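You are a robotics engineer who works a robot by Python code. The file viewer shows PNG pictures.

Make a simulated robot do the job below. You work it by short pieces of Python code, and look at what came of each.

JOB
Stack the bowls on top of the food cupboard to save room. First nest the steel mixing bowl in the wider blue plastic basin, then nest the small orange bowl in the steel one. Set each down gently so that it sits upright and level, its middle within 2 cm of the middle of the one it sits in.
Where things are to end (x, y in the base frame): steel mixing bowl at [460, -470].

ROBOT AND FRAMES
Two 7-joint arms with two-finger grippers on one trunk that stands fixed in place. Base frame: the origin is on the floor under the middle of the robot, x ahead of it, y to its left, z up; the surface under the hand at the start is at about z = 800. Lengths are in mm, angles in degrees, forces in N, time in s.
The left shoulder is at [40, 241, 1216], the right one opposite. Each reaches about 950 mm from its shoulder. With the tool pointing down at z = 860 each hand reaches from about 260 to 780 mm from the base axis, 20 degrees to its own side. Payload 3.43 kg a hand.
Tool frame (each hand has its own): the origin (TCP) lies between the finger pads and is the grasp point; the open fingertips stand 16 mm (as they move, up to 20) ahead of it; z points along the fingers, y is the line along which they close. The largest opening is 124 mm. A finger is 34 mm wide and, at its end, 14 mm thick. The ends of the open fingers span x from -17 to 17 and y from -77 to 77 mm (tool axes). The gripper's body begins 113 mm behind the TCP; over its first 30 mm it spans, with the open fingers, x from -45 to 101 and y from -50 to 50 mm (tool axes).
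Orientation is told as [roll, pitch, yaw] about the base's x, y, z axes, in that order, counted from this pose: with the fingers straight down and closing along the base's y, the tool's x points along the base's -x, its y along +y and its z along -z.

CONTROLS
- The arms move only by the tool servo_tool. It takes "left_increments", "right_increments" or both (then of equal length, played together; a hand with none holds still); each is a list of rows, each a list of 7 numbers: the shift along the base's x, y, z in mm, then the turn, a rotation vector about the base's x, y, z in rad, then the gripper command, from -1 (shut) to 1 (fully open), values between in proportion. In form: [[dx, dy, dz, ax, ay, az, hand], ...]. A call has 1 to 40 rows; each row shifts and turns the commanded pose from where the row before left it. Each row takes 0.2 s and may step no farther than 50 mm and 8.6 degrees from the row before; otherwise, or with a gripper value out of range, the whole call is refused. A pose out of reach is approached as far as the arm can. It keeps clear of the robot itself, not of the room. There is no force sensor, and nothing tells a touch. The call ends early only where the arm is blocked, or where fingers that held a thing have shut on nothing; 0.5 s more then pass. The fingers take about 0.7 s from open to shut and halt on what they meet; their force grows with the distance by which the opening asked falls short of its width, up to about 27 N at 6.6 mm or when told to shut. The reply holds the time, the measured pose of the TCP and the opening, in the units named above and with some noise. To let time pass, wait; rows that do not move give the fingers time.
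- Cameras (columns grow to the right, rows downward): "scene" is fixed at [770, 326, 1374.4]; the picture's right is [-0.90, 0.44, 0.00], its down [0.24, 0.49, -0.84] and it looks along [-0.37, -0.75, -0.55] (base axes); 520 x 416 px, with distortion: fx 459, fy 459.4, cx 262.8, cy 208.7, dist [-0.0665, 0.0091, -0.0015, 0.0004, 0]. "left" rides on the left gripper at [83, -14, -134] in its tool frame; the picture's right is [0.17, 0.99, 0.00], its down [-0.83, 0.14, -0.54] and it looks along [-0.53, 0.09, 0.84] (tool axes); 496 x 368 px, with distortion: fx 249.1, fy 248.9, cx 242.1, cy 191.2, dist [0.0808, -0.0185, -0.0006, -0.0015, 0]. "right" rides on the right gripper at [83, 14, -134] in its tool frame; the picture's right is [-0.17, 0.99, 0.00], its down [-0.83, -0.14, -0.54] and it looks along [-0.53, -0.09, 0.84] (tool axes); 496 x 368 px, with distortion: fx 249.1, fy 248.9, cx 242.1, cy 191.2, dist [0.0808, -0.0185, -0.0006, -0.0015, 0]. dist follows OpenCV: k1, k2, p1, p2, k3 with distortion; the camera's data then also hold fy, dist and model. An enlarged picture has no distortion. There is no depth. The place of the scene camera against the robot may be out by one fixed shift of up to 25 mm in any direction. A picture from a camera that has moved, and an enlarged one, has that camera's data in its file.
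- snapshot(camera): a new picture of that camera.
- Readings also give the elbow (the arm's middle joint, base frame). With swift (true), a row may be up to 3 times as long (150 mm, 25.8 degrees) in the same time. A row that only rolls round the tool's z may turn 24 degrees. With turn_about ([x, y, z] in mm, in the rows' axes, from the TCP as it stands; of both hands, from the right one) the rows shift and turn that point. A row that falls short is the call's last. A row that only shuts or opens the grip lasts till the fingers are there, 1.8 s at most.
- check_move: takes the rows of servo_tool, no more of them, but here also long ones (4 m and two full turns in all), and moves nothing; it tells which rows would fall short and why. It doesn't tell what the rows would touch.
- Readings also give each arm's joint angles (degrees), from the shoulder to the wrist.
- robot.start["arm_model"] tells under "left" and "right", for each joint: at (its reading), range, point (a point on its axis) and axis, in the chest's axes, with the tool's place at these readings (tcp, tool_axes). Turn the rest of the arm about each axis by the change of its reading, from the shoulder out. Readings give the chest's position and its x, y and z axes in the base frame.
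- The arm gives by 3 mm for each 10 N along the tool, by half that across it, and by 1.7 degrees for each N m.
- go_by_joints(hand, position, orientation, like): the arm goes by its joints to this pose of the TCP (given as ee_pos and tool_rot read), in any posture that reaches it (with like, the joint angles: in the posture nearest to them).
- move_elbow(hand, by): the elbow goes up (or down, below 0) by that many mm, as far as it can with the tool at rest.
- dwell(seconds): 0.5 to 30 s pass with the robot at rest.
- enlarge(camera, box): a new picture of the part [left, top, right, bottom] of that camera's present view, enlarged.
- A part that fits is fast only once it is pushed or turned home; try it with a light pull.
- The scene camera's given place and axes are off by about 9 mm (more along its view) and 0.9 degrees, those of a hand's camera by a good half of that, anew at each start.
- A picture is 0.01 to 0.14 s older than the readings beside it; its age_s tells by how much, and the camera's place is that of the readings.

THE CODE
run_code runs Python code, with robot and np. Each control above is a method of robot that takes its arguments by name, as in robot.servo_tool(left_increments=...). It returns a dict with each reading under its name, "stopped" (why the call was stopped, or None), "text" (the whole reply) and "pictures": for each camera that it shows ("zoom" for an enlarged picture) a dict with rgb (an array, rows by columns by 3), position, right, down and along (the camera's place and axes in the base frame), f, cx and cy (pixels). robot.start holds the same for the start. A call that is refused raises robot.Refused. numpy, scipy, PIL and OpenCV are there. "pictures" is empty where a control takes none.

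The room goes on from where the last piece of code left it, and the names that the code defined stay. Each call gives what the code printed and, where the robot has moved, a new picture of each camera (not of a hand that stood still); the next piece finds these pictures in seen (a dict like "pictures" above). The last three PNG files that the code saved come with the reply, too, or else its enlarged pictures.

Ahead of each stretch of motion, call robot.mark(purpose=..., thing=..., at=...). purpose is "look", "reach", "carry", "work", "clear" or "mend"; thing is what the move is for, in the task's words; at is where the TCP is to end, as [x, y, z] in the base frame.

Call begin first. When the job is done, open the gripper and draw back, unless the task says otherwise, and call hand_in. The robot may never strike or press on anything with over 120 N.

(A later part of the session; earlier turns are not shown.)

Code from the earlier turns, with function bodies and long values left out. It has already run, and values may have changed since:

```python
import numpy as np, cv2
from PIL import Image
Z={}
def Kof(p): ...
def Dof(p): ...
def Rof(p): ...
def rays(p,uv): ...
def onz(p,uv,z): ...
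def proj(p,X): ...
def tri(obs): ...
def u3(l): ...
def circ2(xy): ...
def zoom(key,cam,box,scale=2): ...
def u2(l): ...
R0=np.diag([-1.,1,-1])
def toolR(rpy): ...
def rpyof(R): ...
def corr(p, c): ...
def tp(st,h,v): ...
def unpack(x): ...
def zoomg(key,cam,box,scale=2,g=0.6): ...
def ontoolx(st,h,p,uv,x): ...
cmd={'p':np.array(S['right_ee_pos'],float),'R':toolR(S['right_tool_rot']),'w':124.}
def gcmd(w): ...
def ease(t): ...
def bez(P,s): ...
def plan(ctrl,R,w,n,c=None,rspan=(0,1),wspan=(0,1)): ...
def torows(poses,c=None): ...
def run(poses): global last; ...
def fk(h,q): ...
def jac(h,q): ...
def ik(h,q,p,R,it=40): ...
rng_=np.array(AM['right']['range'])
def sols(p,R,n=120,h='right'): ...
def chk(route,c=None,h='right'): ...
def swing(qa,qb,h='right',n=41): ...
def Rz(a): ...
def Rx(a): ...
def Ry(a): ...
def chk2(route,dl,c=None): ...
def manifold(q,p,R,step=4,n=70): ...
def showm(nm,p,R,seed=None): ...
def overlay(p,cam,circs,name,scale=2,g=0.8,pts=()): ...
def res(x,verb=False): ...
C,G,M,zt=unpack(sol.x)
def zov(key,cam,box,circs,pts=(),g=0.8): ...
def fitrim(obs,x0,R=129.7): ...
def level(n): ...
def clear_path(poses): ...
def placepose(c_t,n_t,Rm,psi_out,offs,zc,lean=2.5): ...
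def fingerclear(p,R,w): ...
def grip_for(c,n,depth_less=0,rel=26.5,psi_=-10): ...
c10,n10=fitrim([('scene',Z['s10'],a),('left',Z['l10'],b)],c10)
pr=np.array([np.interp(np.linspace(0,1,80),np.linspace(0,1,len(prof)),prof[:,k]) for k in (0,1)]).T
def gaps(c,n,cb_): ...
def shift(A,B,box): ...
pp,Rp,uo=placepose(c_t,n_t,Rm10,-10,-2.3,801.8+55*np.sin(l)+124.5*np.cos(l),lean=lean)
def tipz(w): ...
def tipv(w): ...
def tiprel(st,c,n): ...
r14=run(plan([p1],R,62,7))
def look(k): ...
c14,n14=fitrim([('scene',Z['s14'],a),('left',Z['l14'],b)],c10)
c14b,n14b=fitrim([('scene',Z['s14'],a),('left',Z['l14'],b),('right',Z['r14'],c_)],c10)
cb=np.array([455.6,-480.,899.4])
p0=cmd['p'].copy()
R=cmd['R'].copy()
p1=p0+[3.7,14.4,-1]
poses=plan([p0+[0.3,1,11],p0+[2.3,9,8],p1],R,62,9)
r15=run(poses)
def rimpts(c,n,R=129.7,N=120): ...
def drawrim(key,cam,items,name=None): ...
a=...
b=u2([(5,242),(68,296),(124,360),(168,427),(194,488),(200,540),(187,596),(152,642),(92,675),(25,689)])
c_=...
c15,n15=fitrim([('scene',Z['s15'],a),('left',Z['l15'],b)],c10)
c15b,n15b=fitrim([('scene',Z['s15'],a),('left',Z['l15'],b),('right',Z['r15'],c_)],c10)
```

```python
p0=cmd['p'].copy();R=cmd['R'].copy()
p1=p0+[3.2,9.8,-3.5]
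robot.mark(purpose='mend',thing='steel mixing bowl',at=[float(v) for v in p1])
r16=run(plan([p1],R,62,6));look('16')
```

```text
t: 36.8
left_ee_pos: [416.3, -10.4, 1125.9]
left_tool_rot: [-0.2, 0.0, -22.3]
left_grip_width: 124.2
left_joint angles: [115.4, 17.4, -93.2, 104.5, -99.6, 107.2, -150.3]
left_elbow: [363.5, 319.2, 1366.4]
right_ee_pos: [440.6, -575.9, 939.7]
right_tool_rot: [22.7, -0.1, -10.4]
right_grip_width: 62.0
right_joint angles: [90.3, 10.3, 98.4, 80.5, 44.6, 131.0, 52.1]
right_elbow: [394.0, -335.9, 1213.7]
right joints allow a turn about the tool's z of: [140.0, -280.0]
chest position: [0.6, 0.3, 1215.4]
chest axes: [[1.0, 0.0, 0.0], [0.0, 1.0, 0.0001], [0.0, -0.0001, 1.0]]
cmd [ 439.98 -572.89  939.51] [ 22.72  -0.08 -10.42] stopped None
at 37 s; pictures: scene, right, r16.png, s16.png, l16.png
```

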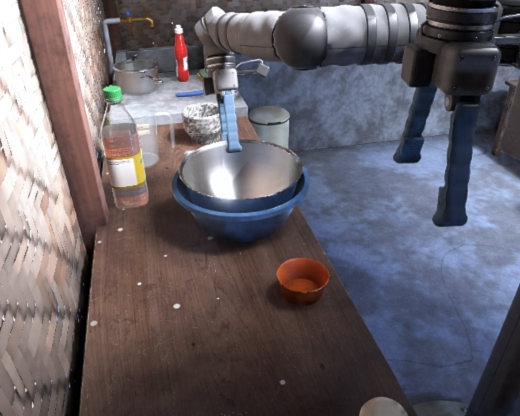

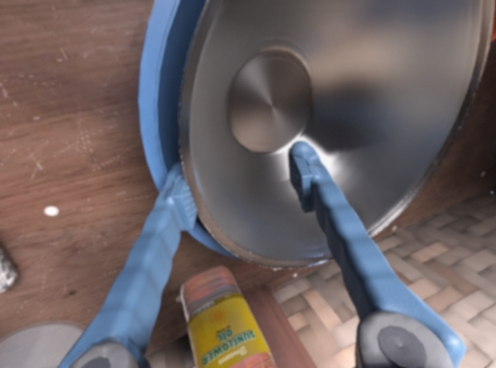

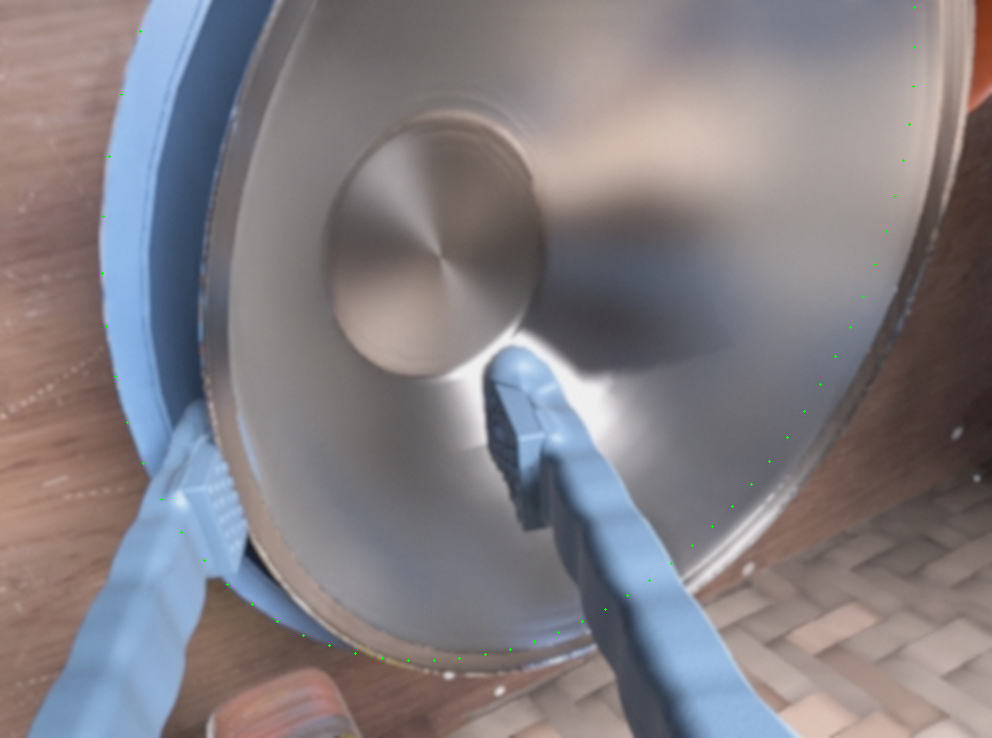

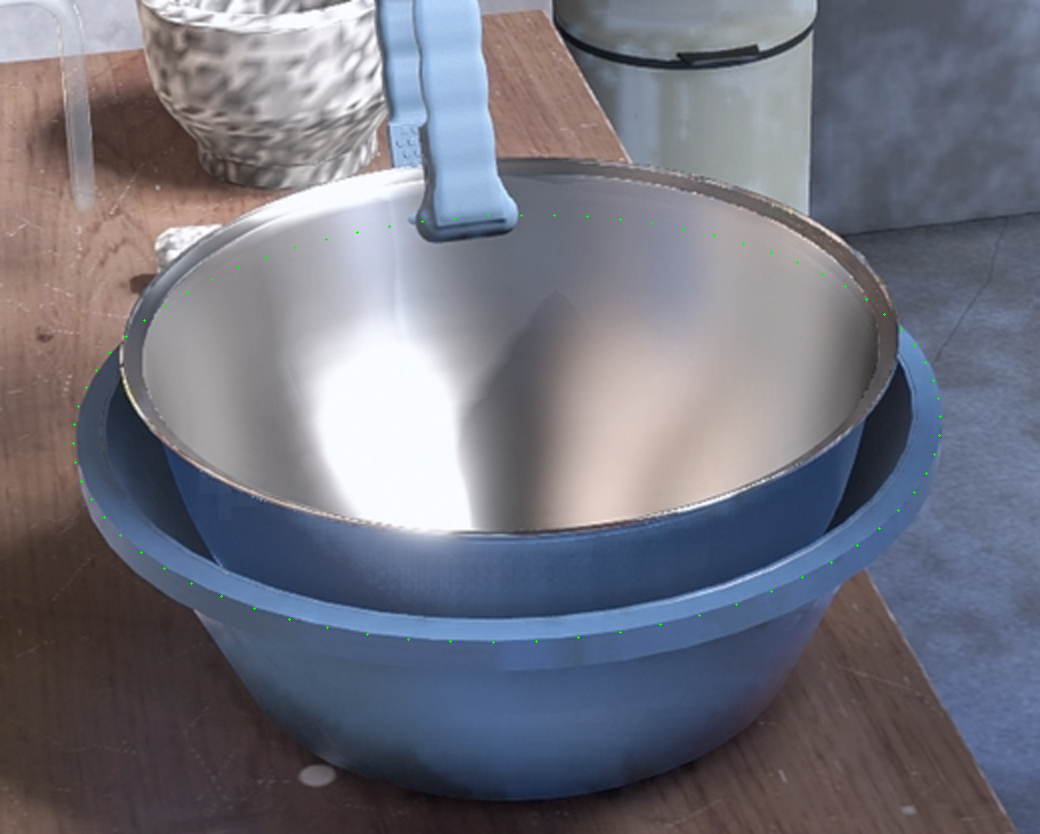

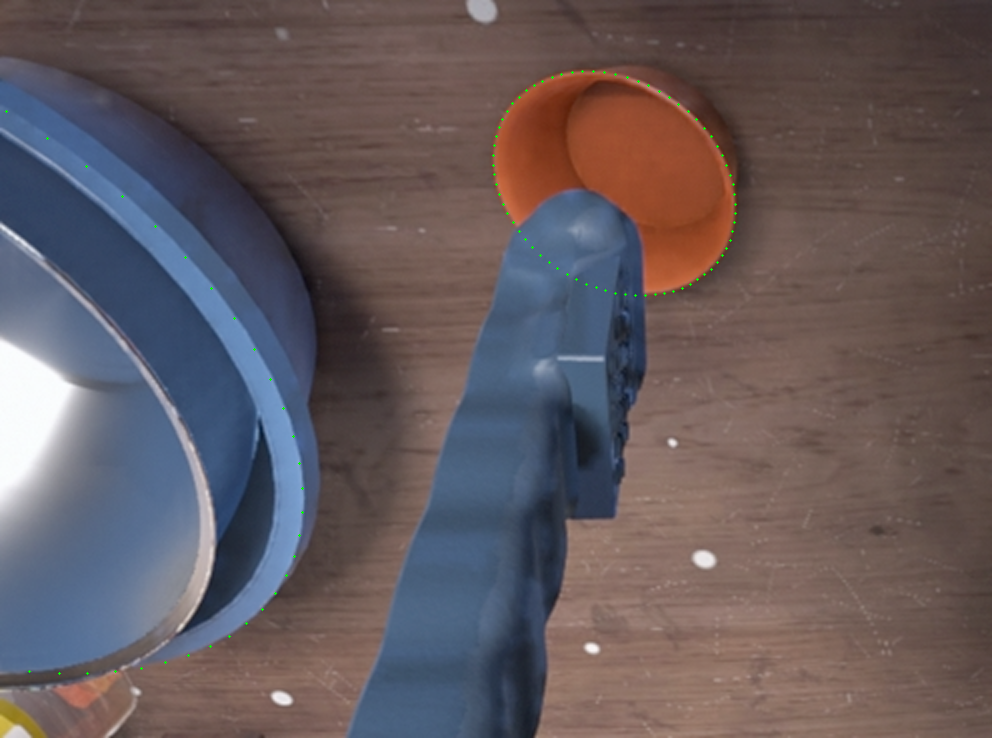

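```python
a=u2([(119,360),(134,304),(187,245),(272,199),(365,173),(500,158),(600,160),(700,177),(795,210),(860,254),(893,305),(899,343),(880,398),(830,451),(742,500),(632,530),(512,540),(395,534),(287,510),(199,471),(140,420)])
b=u2([(5,222),(70,273),(130,339),(178,410),(208,478),(217,535),(204,592),(168,640),(105,675),(30,690)])
c_=u2([(272,5),(235,100),(207,210),(198,310),(202,390),(222,480),(255,552),(305,614),(380,660),(470,679),(575,666),(705,585),(790,502),(875,383),(935,245),(967,115),(975,10)])
c16,n16=fitrim([('scene',Z['s16'],a),('left',Z['l16'],b)],c10);print(c16-124.5*n16,gaps(c16,n16,cb))
c16b,n16b=fitrim([('scene',Z['s16'],a),('left',Z['l16'],b),('right',Z['r16'],c_)],c10)
tiprel(r16,c16b,n16b)
print(onz(corr(Z['r16'],C['right']),u2([(441,258)]),808))
```

```text
centre [ 454.17 -478.24  928.44] lean deg (x,y) [0.3  1.68] rms 0.69
[ 453.53 -481.88  804.  ] (np.float64(10.0), array([ 374., -400.,  873.]), np.float64(802.4))
centre [ 454.31 -477.83  928.99] lean deg (x,y) [0.17 1.54] rms 0.99
  tip r 128.4 h -19.9 [ 435.26 -605.26  912.58] r basin 126.9
  tip r 59.1 h 11.3 [ 447.87 -536.29  941.91] r basin 56.8
[[ 453.41 -481.73  808.  ]]
at 37 s; pictures: none, as the robot has not moved
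```

```python
p0=cmd['p'].copy();R=cmd['R'].copy()
p1=p0-uo*20+[0,0,50]
poses=plan([p0-uo*22+[0,0,3],p0-uo*24+[0,0,15],p1],R,62,9)
print(np.array([p for p,_,_ in poses])-p0)
robot.mark(purpose='clear',thing='steel mixing bowl',at=[float(v) for v in p1])
r17=run(poses);look('17')
```

```text
[[ -0.37  -2.08   0.33]
 [ -1.33  -7.56   1.68]
 [ -2.59 -14.69   5.62]
 [ -3.48 -19.73  13.87]
 [ -3.75 -21.26  24.07]
 [ -3.73 -21.13  33.9 ]
 [ -3.62 -20.51  42.17]
 [ -3.51 -19.93  47.88]
 [ -3.47 -19.7   50.  ]]
t: 38.9
left_ee_pos: [416.3, -10.3, 1125.9]
left_tool_rot: [-0.2, 0.0, -22.3]
left_grip_width: 124.2
left_joint angles: [115.4, 17.4, -93.2, 104.5, -99.6, 107.2, -150.3]
left_elbow: [363.5, 319.2, 1366.4]
right_ee_pos: [437.2, -593.0, 990.3]
right_tool_rot: [22.7, -0.1, -10.4]
right_grip_width: 62.0
right_joint angles: [97.0, 13.3, 97.6, 77.5, 37.1, 132.4, 52.2]
right_elbow: [387.6, -359.5, 1250.4]
right joints allow a turn about the tool's z of: [140.0, -280.0]
chest position: [0.6, 0.4, 1215.4]
chest axes: [[1.0, 0.0, 0.0], [0.0, 1.0, 0.0], [0.0, 0.0, 1.0]]
cmd [ 436.51 -592.59  989.51] [ 22.72  -0.08 -10.42] stopped None
at 39 s; pictures: scene, right, r17.png, s17.png, l17.png
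```

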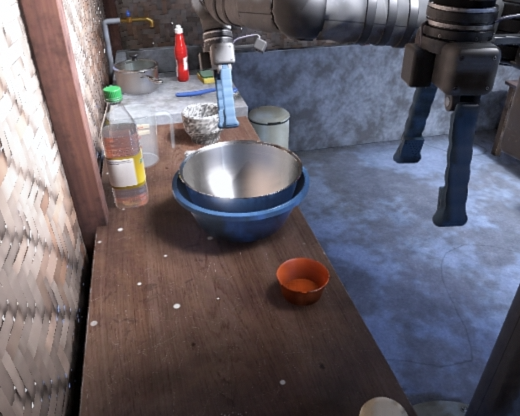

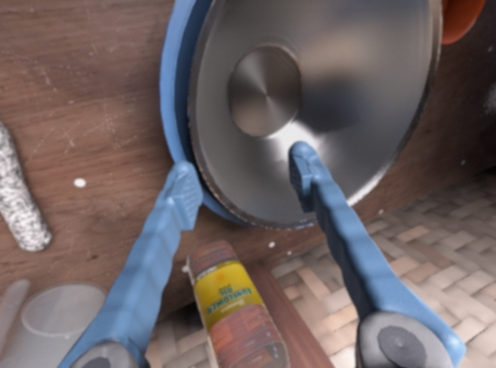

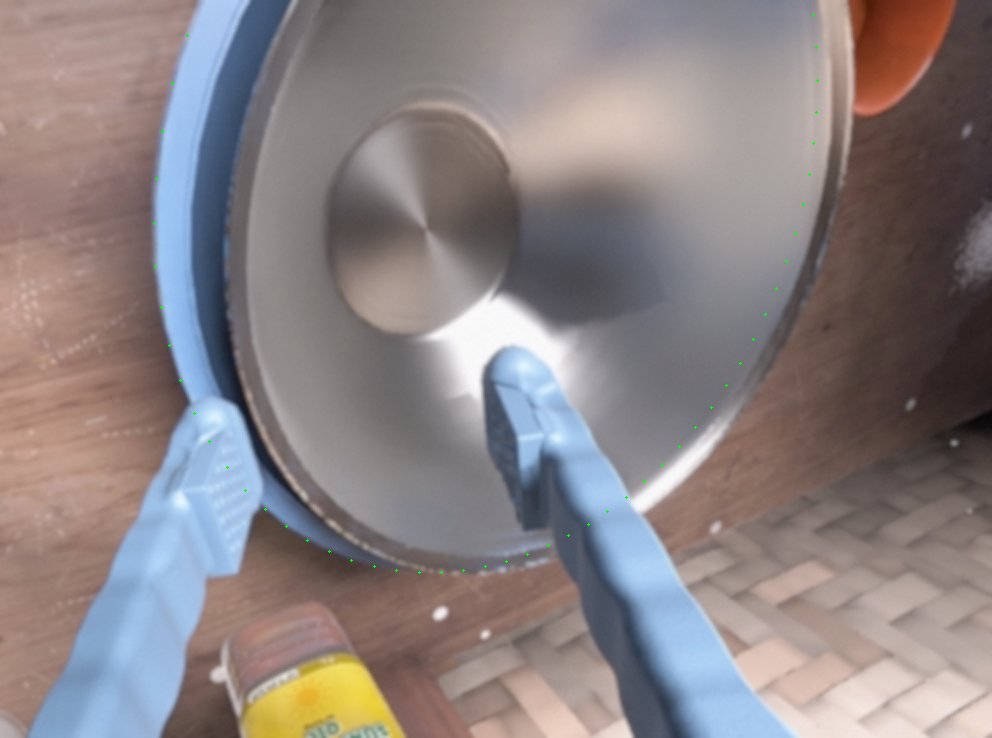

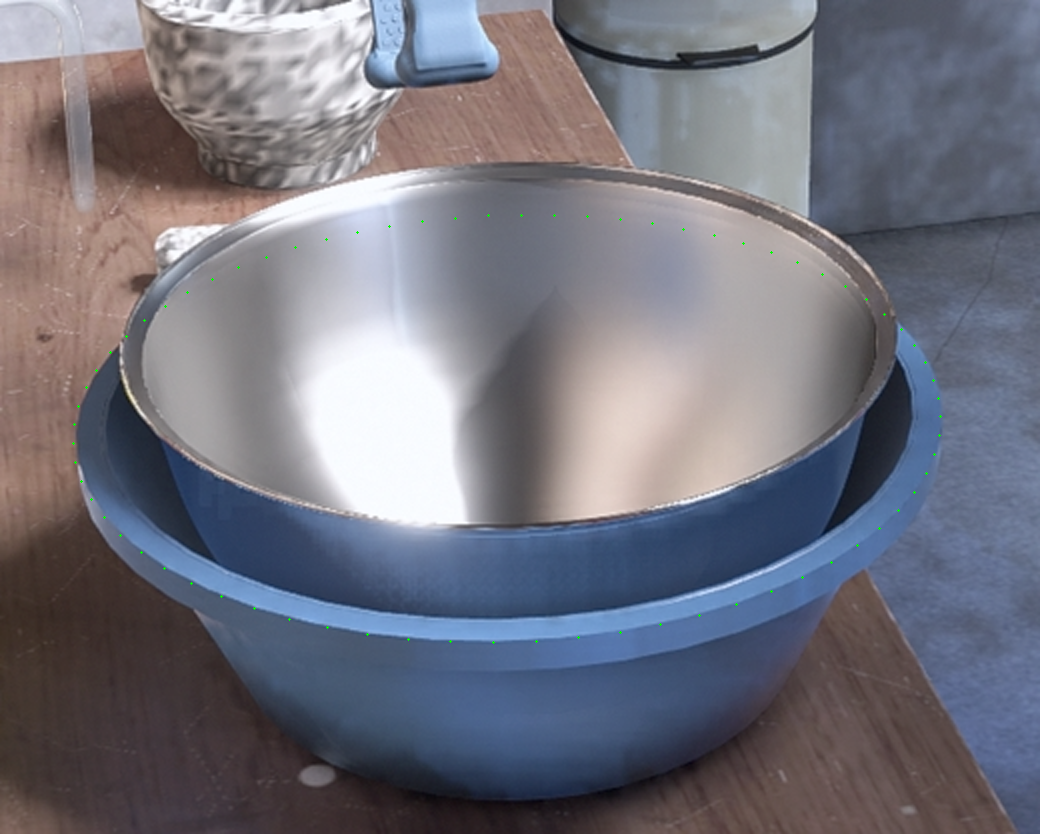

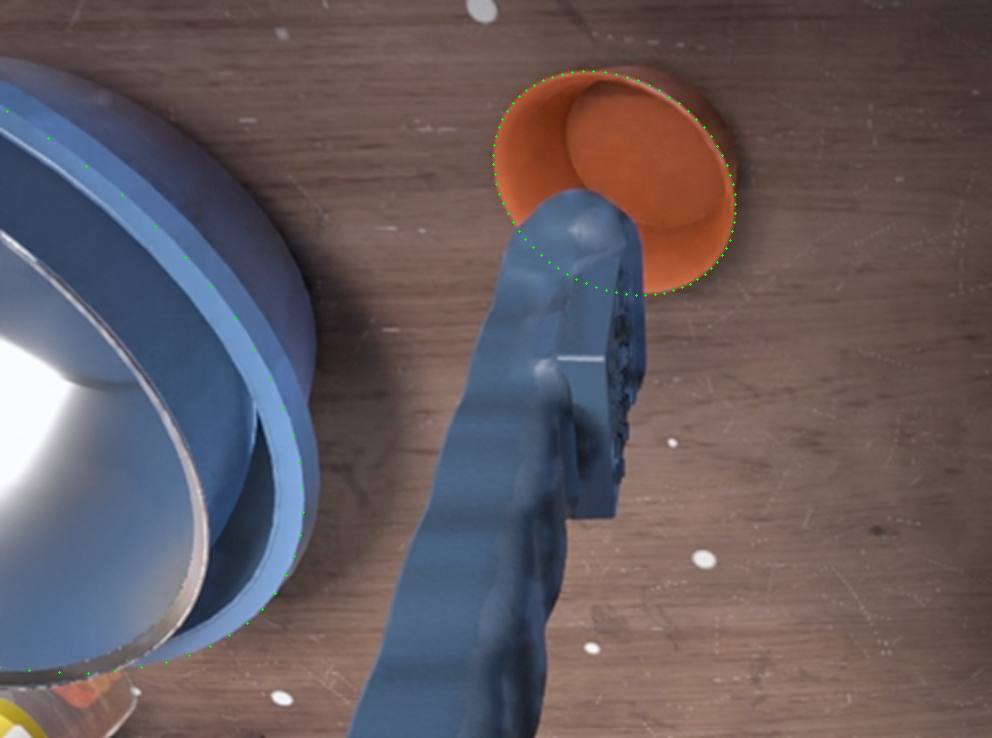

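```python
a=u2([(119,358),(134,304),(187,247),(272,202),(365,177),(500,162),(600,164),(700,180),(795,212),(858,255),(891,304),(897,340),(878,393),(828,446),(742,493),(632,522),(512,532),(395,526),(287,503),(199,465),(140,416)])
b=u2([(5,232),(68,283),(126,348),(172,416),(201,481),(210,537),(197,593),(162,640),(102,674),(30,689)])
c_=u2([(289,5),(252,90),(231,180),(225,260),(231,345),(255,425),(295,492),(350,542),(410,568),(470,575),(545,565),(650,508),(730,432),(795,330),(835,225),(854,120),(850,10)])
c17,n17=fitrim([('scene',Z['s17'],a),('left',Z['l17'],b),('right',Z['r17'],c_)],c10)
print(onz(corr(Z['r17'],C['right']),u2([(427,230)]),806))
cst=c17.copy()
co=np.array([455.8,-205.8,844.4])
qn=np.array(r17['right_joint angles'])
def bodypts(w):
    P=[[x,y,z] for x in np.linspace(-45,101,8) for y in np.linspace(-50,50,9) for z in np.linspace(-113,-190,9)]
    for s in (-1,1):
        a=np.array([0,s*(w/2+7),tipz(w)]);b=np.array([0,s*45,-105.])
        P+=[list(a+(b-a)*t+[x,s*dy,0]) for t in np.linspace(-0.06,1,25) for x in (-17,17) for dy in (-7,8)]
    return np.array(P,float)
def clr(p,R,w):
    X=p+bodypts(w)@R.T;rr=np.linalg.norm(X[:,:2]-cst[:2],axis=1)
    W=np.r_[pr+[0,cst[2]],np.c_[np.linspace(98,147,30),np.linspace(800,899,30)]]
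    return np.hypot(rr[:,None]-W[:,0],X[:,2:3]-W[:,1]).min()
for ps_ in (-75,-65,-55,-45):
    for pitch in (28,31,34):
        R=Rz(ps_)@Ry(pitch)@R0;g=co+6*R[:,2];d=np.array([cst[0]-co[0],cst[1]-co[1],7])
        mg=[]
        for P in (g,g+[0,-10,60],g+[0,-40,135]):
            m=manifold([104,-22,140,98,51,93,152],P,R,n=25);mg.append(round(max([np.minimum(q-rng_[:,0],rng_[:,1]-q).min() for q,_ in m],default=-1),1))
        print(ps_,pitch,mg,round(clr(g,R,124)),round(clr(g+d,R,108)),chk2([(g+[0,-80,140],R,50),(g+[0,-25,70],R,50),(g,R,50),(g+[0,-10,70],R,0),(g+[0,-50,145],R,0),(g+d+[0,0,145],R,0),(g+d,R,0)],[0,0,0]))
```

```text
centre [ 453.91 -479.64  928.55] lean deg (x,y) [-0.08  0.63] rms 0.81
[[ 454.49 -480.28  806.  ]]
-75 28 [np.float64(0.5), np.float64(1.6), np.float64(4.0)] 34 6 every row is in reach
-75 31 [np.float64(1.7), np.float64(2.7), np.float64(5.1)] 28 6 every row is in reach
-75 34 [np.float64(2.9), np.float64(3.8), np.float64(6.2)] 21 6 every row is in reach
-65 28 [np.float64(0.7), np.float64(1.0), np.float64(3.5)] 31 6 every row is in reach
-65 31 [np.float64(1.8), np.float64(2.2), np.float64(4.6)] 25 6 every row is in reach
-65 34 [np.float64(2.9), np.float64(3.3), np.float64(5.6)] 19 6 every row is in reach
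-55 28 [np.float64(0.8), np.float64(0.8), np.float64(3.6)] 31 6 every row is in reach
-55 31 [np.float64(1.8), np.float64(1.8), np.float64(4.7)] 26 6 every row is in reach
-55 34 [np.float64(2.9), np.float64(2.9), np.float64(5.8)] 21 6 every row is in reach
-45 28 [np.float64(0.4), np.float64(0.7), np.float64(2.3)] 36 6 : row 3, 4 (row 3: the arm would meet the other arm; short by 9.0 mm and 0.0 degrees; )
-45 31 [np.float64(1.6), np.float64(1.7), np.float64(3.3)] 32 6 every row is in reach
-45 34 [np.float64(2.6), np.float64(2.6), np.float64(4.3)] 28 6 every row is in reach
at 39 s; pictures: scene
```

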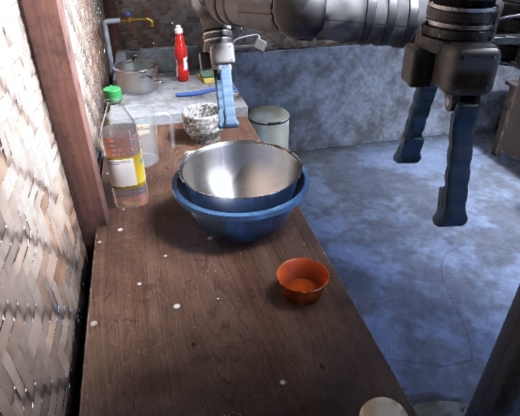

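```python
cst=np.array([454.2,-479.9,928.5])
Ro=Rz(-70)@Ry(32)@R0
go=co+3*Ro[:,2]
preo=go-50*Ro[:,2]
path=plan([cmd['p']+[10,170,25],go-200*Ro[:,2],preo],Ro,124,17,rspan=(0,0.8),wspan=(0.3,0.8))
print([round(clr(*x)) for x in path]);print(np.linalg.norm(np.array(torows(path))[:,:3],axis=1).max(),np.degrees(np.linalg.norm(np.array(torows(path))[:,3:6],axis=1)).max())
d=np.array([cst[0]-co[0],cst[1]-co[1],10])
X=go+d+bodypts(104)[:648]@Ro.T;rr=np.linalg.norm(X[:,:2]-cst[:2],axis=1);print('body box vs rim',np.hypot(rr[:,None]-pr[:,0],X[:,2:3]-pr[:,1]-cst[2]).min())
print(chk(path+[(go,Ro,124),(go+[0,-10,70],Ro,0),(go+[0,-50,145],Ro,0),(go+d+[0,0,145],Ro,0),(go+d,Ro,0)]))
zoomg('sb','scene',[170,10,290,106],g=0.6)
```

```text
[29, 27, 31, 47, 72, 90, 77, 59, 48, 28, 18, 34, 43, 47, 41, 33, 30]
36.10203497015628 7.1130874621144295
body box vs rim 16.123703719278833
every row is in reach
at 39 s; pictures: scene, sb.png
```

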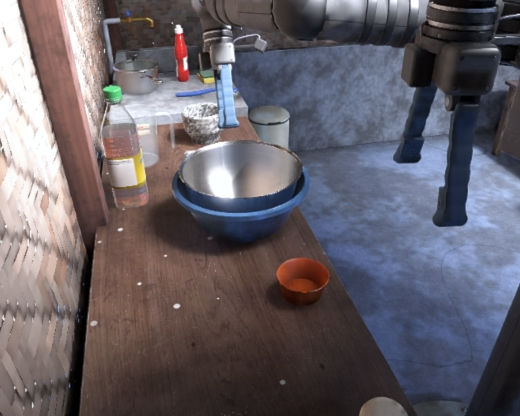

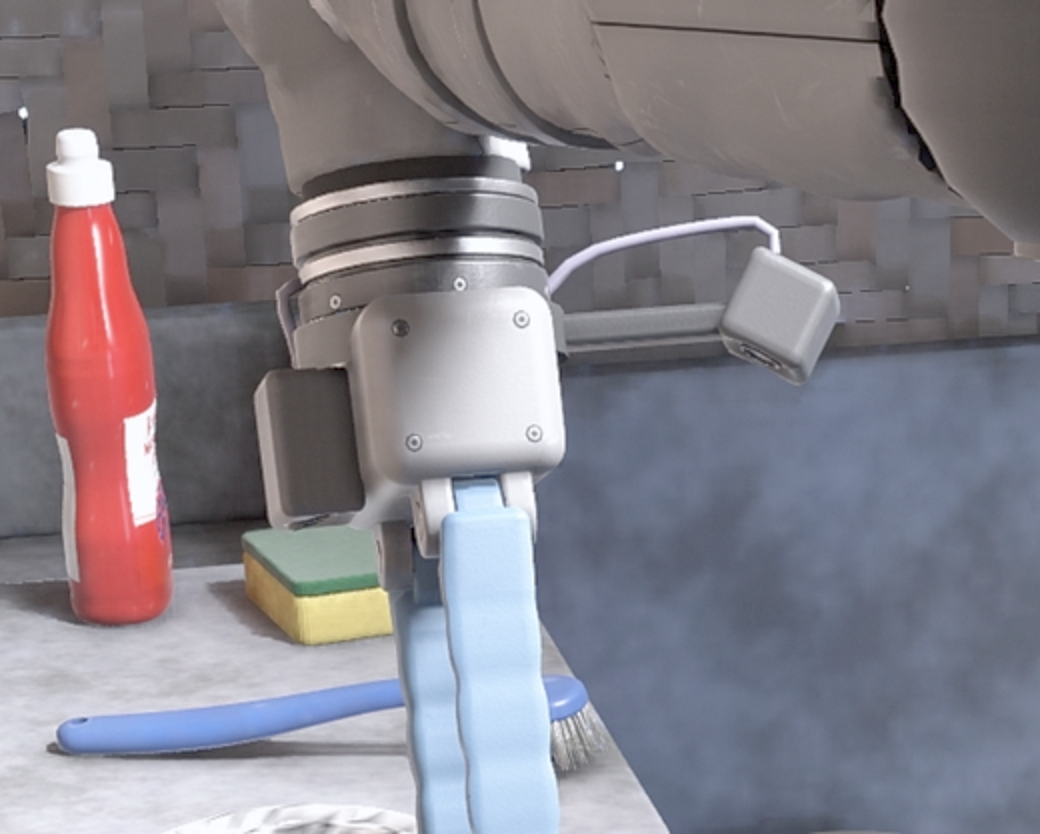

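```python
path=plan([cmd['p']+[10,170,40],go-215*Ro[:,2]+[0,15,5],preo],Ro,124,17,rspan=(0,0.8),wspan=(0.3,0.8))
cl=[round(clr(*x)) for x in path];print(cl);t=chk(path+[(go,Ro,124)]);print(t)
if t.startswith('every') and min(cl)>22:
    robot.mark(purpose='reach',thing='small orange bowl',at=[float(v) for v in go])
    r18=run(path)
    zov('r18','right',[100,30,400,253],[G['or'],G['orb']],pts=[tp(r18,'right',[0,0,47])])
    zov('s18','scene',[200,170,380,314],[G['or']])
    zov('l18','left',[0,85,230,256],[G['or']])
```

```text
[29, 28, 34, 51, 76, 95, 84, 70, 60, 36, 28, 41, 48, 50, 42, 33, 30]
every row is in reach
t: 43.5
left_ee_pos: [416.3, -10.4, 1125.9]
left_tool_rot: [-0.2, 0.0, -22.3]
left_grip_width: 124.2
left_joint angles: [115.4, 17.4, -93.2, 104.5, -99.6, 107.1, -150.3]
left_elbow: [363.5, 319.2, 1366.4]
right_ee_pos: [466.6, -228.1, 883.9]
right_tool_rot: [0.0, 31.9, -69.7]
right_grip_width: 124.1
right_joint angles: [108.2, -21.5, 136.6, 99.9, 48.5, 97.3, 153.2]
right_elbow: [378.7, -128.6, 1302.7]
right joints allow a turn about the tool's z of: [0.0, -330.0]
chest position: [0.6, 0.4, 1215.4]
chest axes: [[1.0, 0.0, 0.0], [0.0, 1.0, 0.0], [0.0, 0.0, 1.0]]
cmd [ 464.32 -229.2   884.26] [  0.  32. -70.] stopped None
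at 43 s; pictures: scene, right, r18.png, s18.png, l18.png
```

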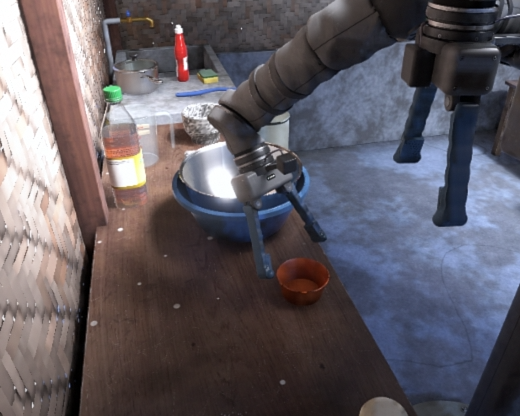

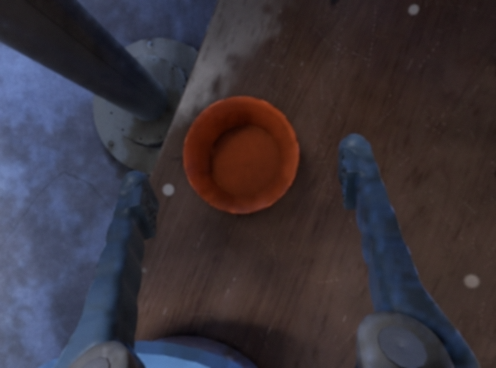

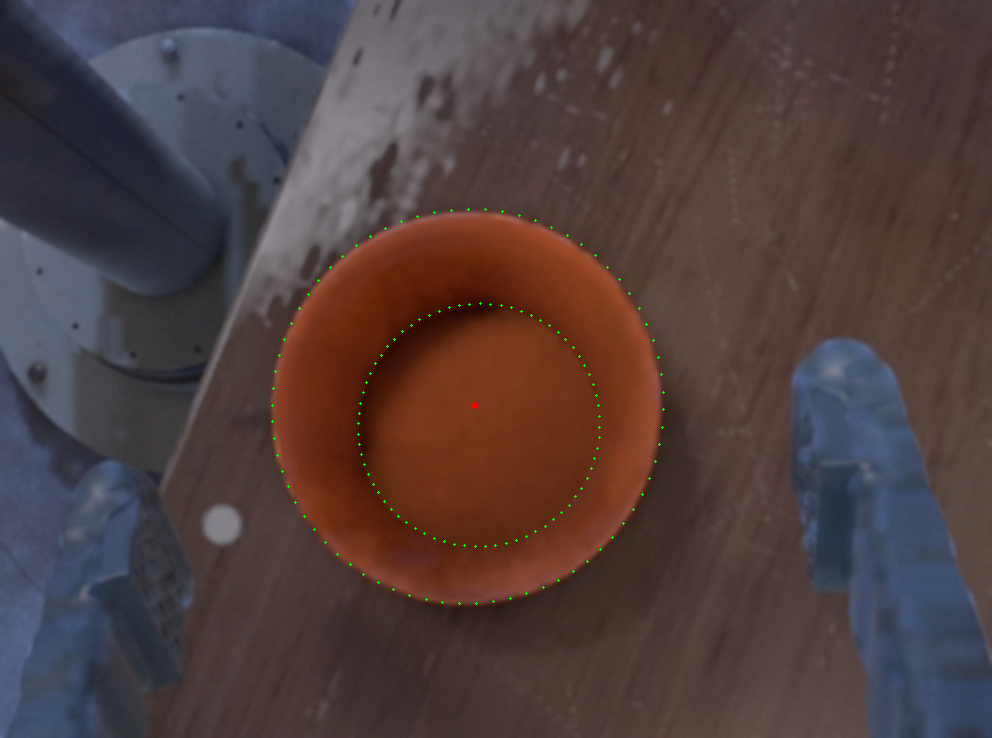

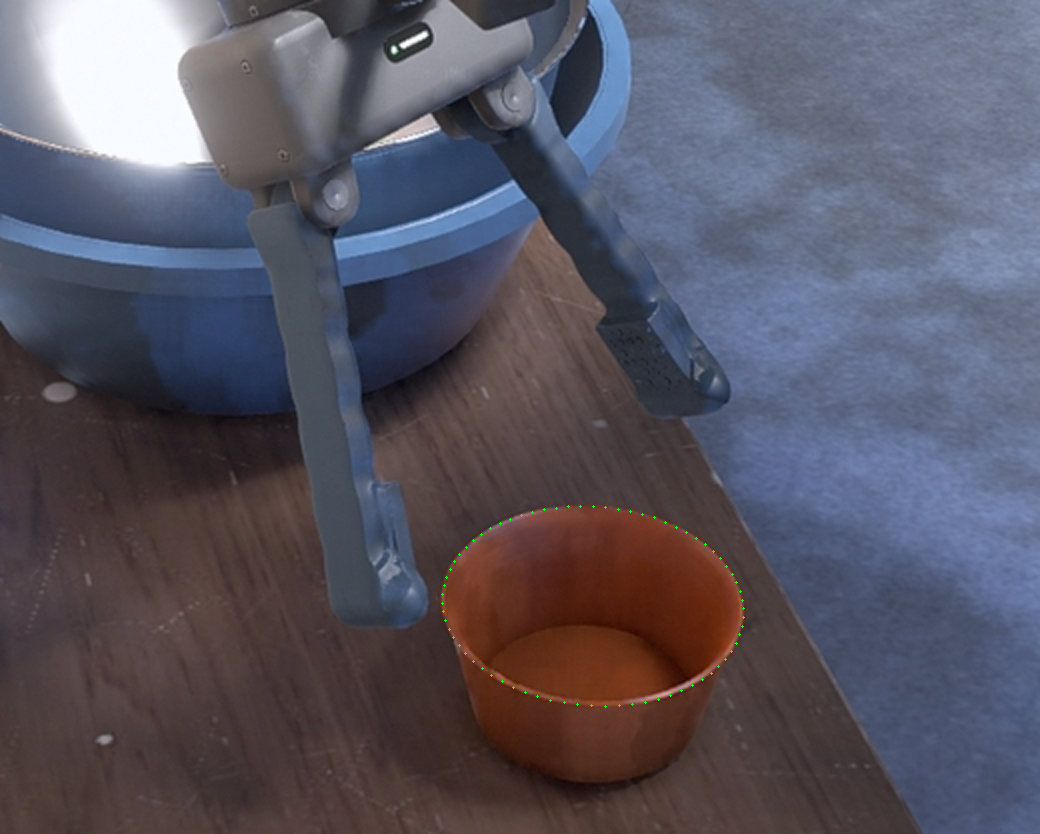

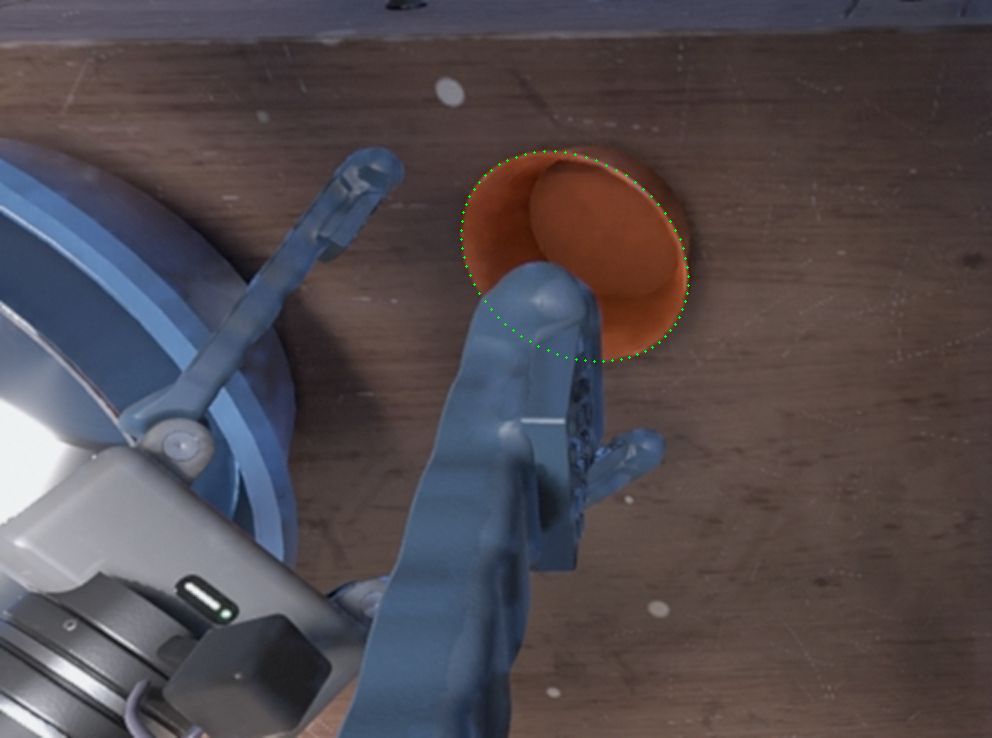

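```python
go=co+5*Ro[:,2]+[-0.7,-0.3,0]
path=plan([go],Ro,112,5,wspan=(0.6,1))+[(go,Ro,102),(go,Ro,92),(go,Ro,82),(go,Ro,82)]
t=chk(path);print(t)
if t.startswith('every'):
    r19=run(path)
    zov('r19','right',[100,50,400,273],[G['or'],G['orb']])
    zov('s19','scene',[255,230,355,310],[G['or']])
```

```text
every row is in reach
t: 45.9
left_ee_pos: [416.3, -10.3, 1125.9]
left_tool_rot: [-0.2, 0.0, -22.3]
left_grip_width: 124.2
left_joint angles: [115.4, 17.4, -93.2, 104.5, -99.6, 107.1, -150.3]
left_elbow: [363.5, 319.2, 1366.4]
right_ee_pos: [455.8, -203.2, 841.0]
right_tool_rot: [-0.1, 32.0, -69.8]
right_grip_width: 91.4
right_joint angles: [107.1, -20.1, 144.1, 100.1, 53.8, 87.0, 157.2]
right_elbow: [377.0, -131.3, 1294.3]
right joints allow a turn about the tool's z of: [0.0, -330.0]
chest position: [0.6, 0.4, 1215.4]
chest axes: [[1.0, 0.0, 0.0], [0.0, 1.0, 0.0], [0.0, 0.0, 1.0]]
cmd [ 454.19 -203.61  840.16] [ -0.  32. -70.] stopped None
at 46 s; pictures: scene, right, r19.png, s19.png
```

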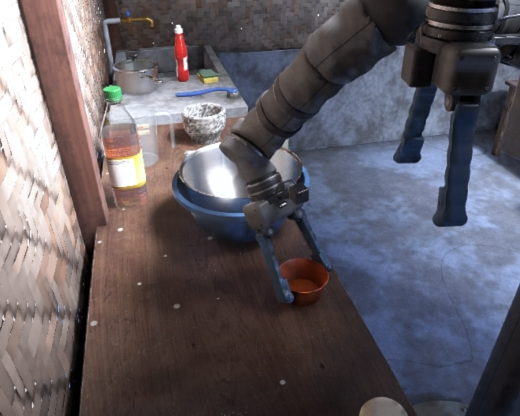

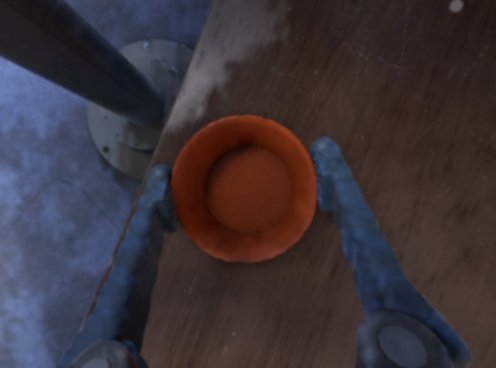

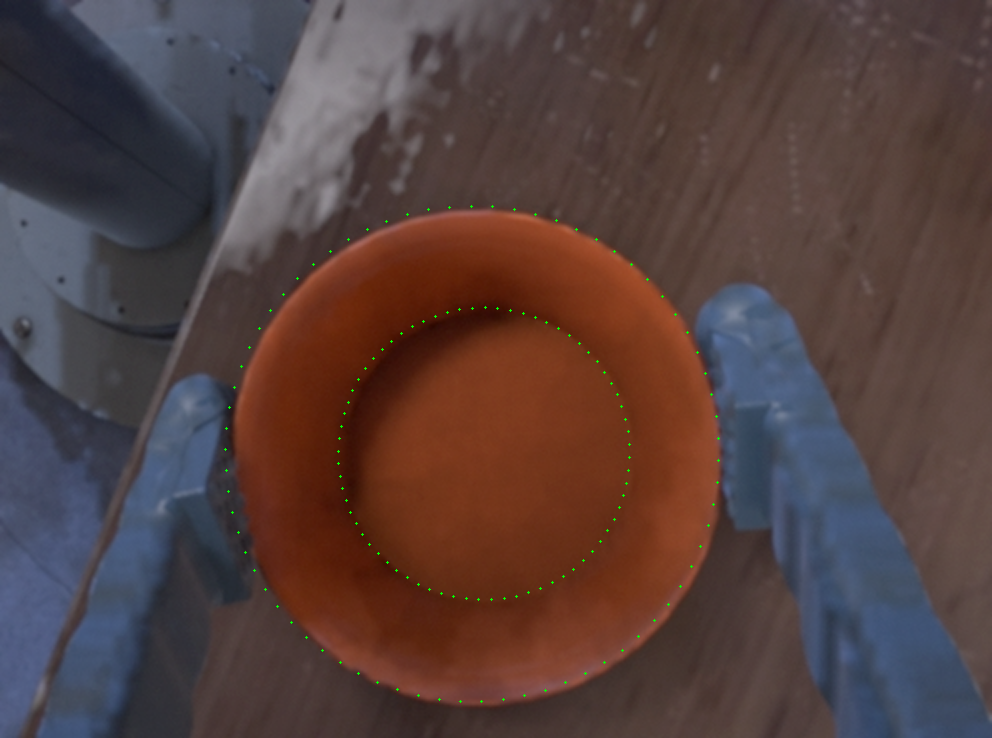

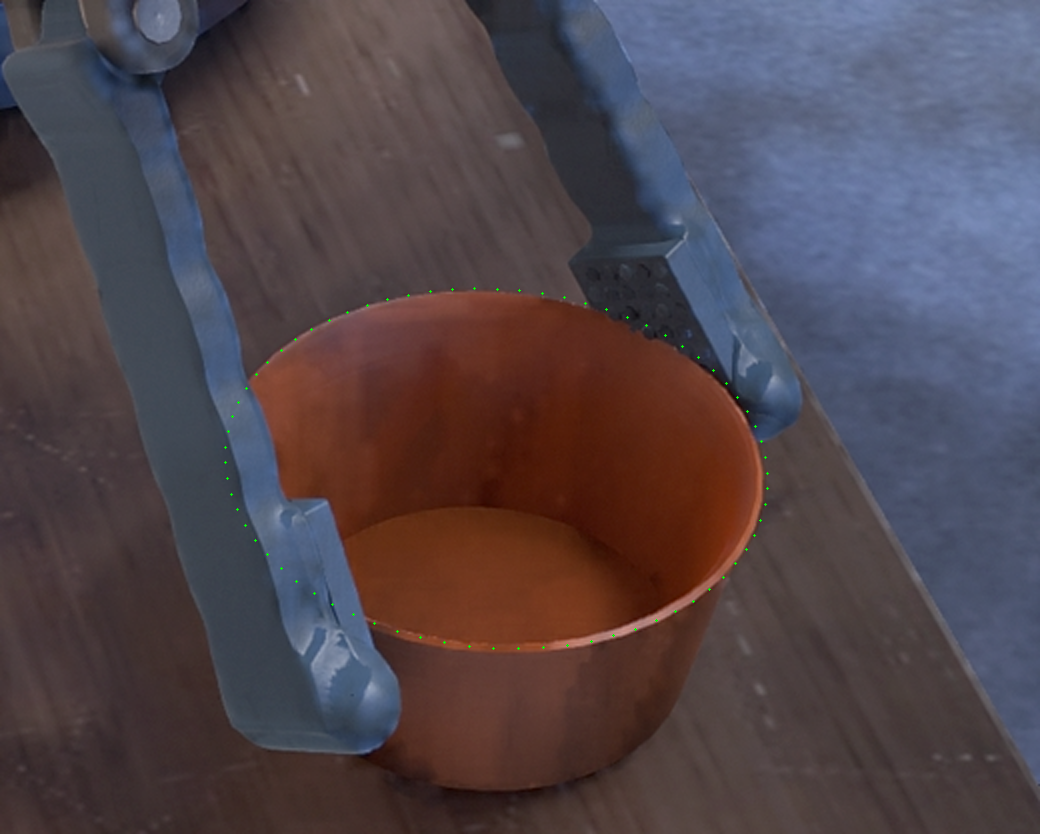

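```python
pm=np.array(r19['right_ee_pos']);oc=np.array([456.6,-205.4,844.4]);o_rel=oc-pm
po=np.array([cst[0],cst[1],844.4+10])-o_rel
def oclr(p):
    th=np.linspace(0,2*np.pi,60);c=p+o_rel
    X=np.array([[c[0]+r*np.cos(t),c[1]+r*np.sin(t),c[2]+z] for r,z in ((46,0),(41,-20),(37,-46),(20,-46),(0,-46)) for t in th])
    rr=np.linalg.norm(X[:,:2]-cst[:2],axis=1);W=np.r_[pr+[0,cst[2]],[[147,899],[147,889]]]
    return np.hypot(rr[:,None]-W[:,0],X[:,2:3]-W[:,1]).min()
p0=cmd['p'].copy();end=po+[0,0,30]
path=plan([p0+[0,-12,170],p0+[0,-110,235],end+[0,5,195],end],Ro,82,22)
a=[round(oclr(p)) for p,_,_ in path];b=[round(clr(p,R,92)) for p,R,_ in path];print(a,b,max(p[2] for p,_,_ in path),np.linalg.norm(np.array(torows(path))[:,:3],axis=1).max())
t=chk(path+[(po,Ro,82)]);print(t)
if t.startswith('every') and min(a)>=18 and min(b)>=18:
    robot.mark(purpose='carry',thing='small orange bowl',at=[float(v) for v in po])
    r20=run(path)
    c=np.array(r20['right_ee_pos'])+o_rel
    zov('r20','right',[100,50,400,273],[[*c,45.85],[c[0],c[1],c[2]-40,34],[cst[0],cst[1],810,55]])
    zov('r20w','right',[0,0,496,368],[[*cst,129.7]])
    zov('s20','scene',[160,115,325,247],[[*cst,129.7],[*c,45.85]])
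```

```text
[91, 87, 81, 76, 71, 69, 61, 57, 49, 50, 61, 64, 59, 57, 63, 68, 72, 66, 57, 49, 41, 39] [25, 29, 34, 41, 55, 74, 84, 83, 78, 75, 78, 81, 76, 69, 64, 58, 53, 51, 48, 41, 35, 33] 1035.0080688901571 33.40285481111651
every row is in reach
t: 50.8
left_ee_pos: [416.3, -10.3, 1125.9]
left_tool_rot: [-0.2, 0.0, -22.3]
left_grip_width: 124.2
left_joint angles: [115.4, 17.4, -93.2, 104.5, -99.6, 107.1, -150.3]
left_elbow: [363.5, 319.2, 1366.4]
right_ee_pos: [455.8, -476.4, 880.0]
right_tool_rot: [-0.1, 32.0, -69.8]
right_grip_width: 91.4
right_joint angles: [97.9, 9.0, 123.7, 73.9, 31.3, 111.6, 139.1]
right_elbow: [398.3, -325.1, 1247.0]
right joints allow a turn about the tool's z of: [70.0, -330.0]
chest position: [0.6, 0.4, 1215.4]
chest axes: [[1.0, 0.0, 0.0], [0.0, 1.0, 0.0], [0.0, 0.0, 1.0]]
cmd [ 453.4 -477.7  881. ] [ -0.  32. -70.] stopped None
at 51 s; pictures: scene, right, r20.png, r20w.png, s20.png
```

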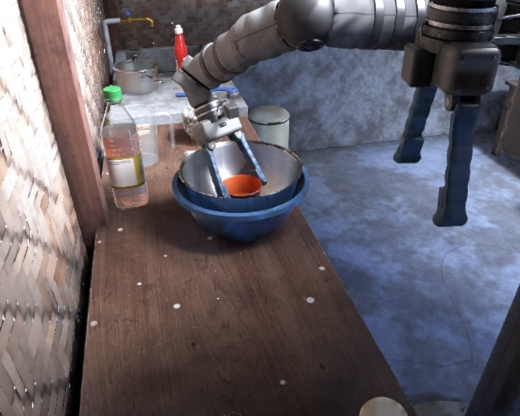

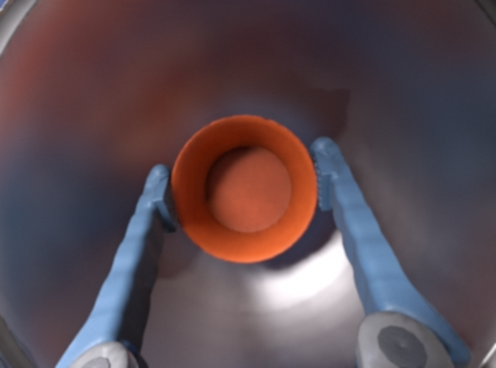

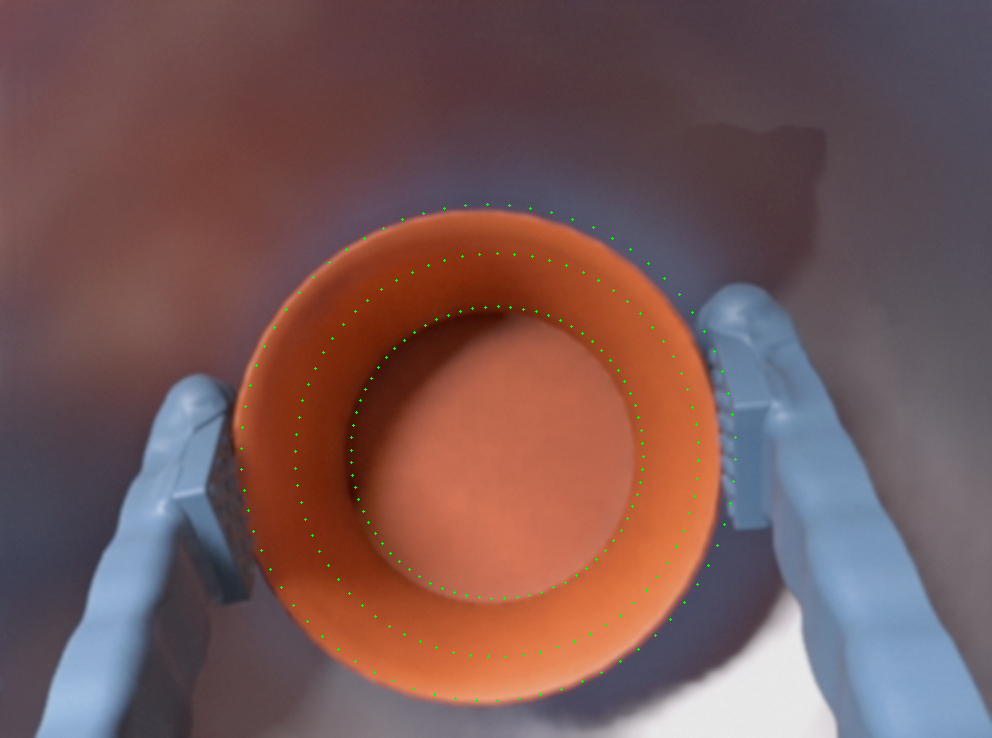

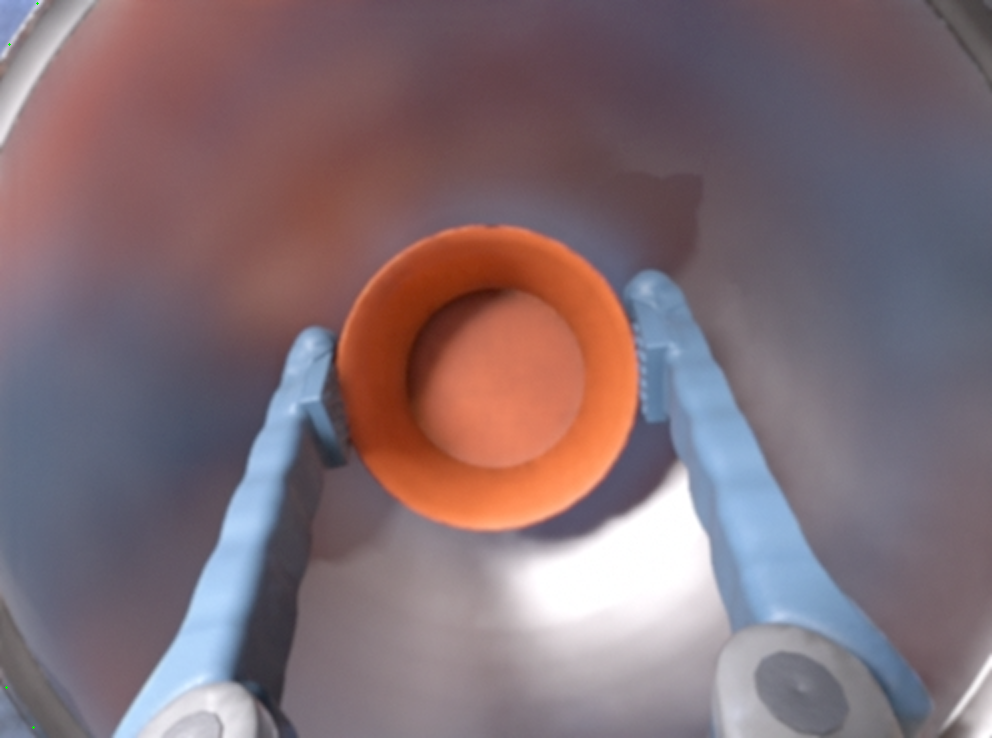

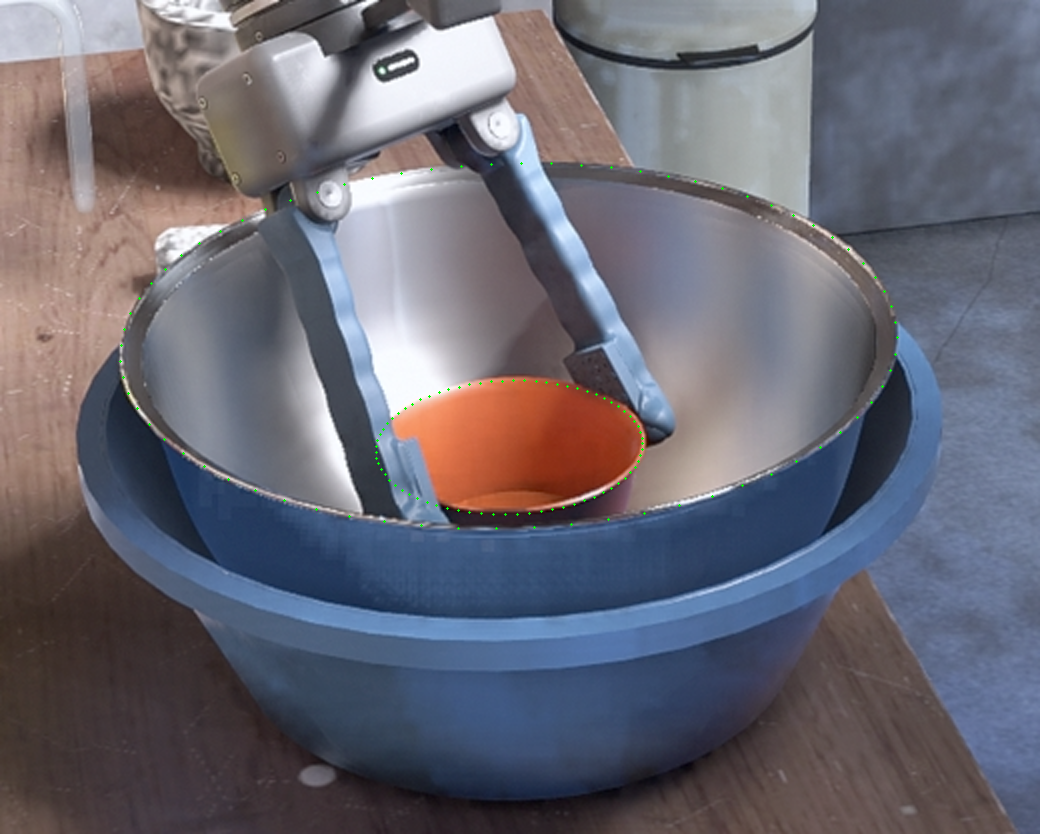

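```python
p1=cmd['p']+[-0.8,-1.0,-30]
r21=run(plan([p1],Ro,82,7))
c=np.array(r21['right_ee_pos'])+o_rel
zov('r21','right',[100,50,400,273],[[*c,45.85],[c[0],c[1],c[2]-40,34]])
zov('s21','scene',[160,115,325,247],[[*cst,129.7],[*c,45.85]])
zov('l21','left',[0,105,215,265],[[*cst,129.7],[*c,45.85]])
def omask(p):
    a=p['rgb'].astype(int);m=((a[...,0]-a[...,2])>70).astype(np.uint8)
    cs_,_=cv2.findContours(m,cv2.RETR_EXTERNAL,cv2.CHAIN_APPROX_NONE);return cv2.fitEllipse(max(cs_,key=len))
print(omask(Z['r20']),omask(Z['r21']))
```

```text
t: 52.6
left_ee_pos: [416.3, -10.3, 1125.9]
left_tool_rot: [-0.1, -0.1, -22.2]
left_grip_width: 124.2
left_joint angles: [115.4, 17.4, -93.2, 104.5, -99.6, 107.1, -150.3]
left_elbow: [363.5, 319.2, 1366.4]
right_ee_pos: [453.2, -478.6, 851.7]
right_tool_rot: [0.0, 32.1, -69.8]
right_grip_width: 91.4
right_joint angles: [94.1, 9.7, 124.1, 71.8, 34.6, 110.4, 139.3]
right_elbow: [395.7, -329.3, 1225.1]
right joints allow a turn about the tool's z of: [70.0, -330.0]
chest position: [0.6, 0.4, 1215.4]
chest axes: [[1.0, 0.0, 0.0], [0.0, 1.0, 0.0], [0.0, 0.0, 1.0]]
cmd [ 452.6 -478.7  851. ] [ -0.  32. -70.] stopped None
((238.842529296875, 228.0709686279297), (241.41195678710938, 247.1172637939453), 163.46910095214844) ((233.82704162597656, 224.30606079101562), (239.0731964111328, 267.9715270996094), 132.11849975585938)
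at 53 s; pictures: scene, right, r21.png, s21.png, l21.png
```

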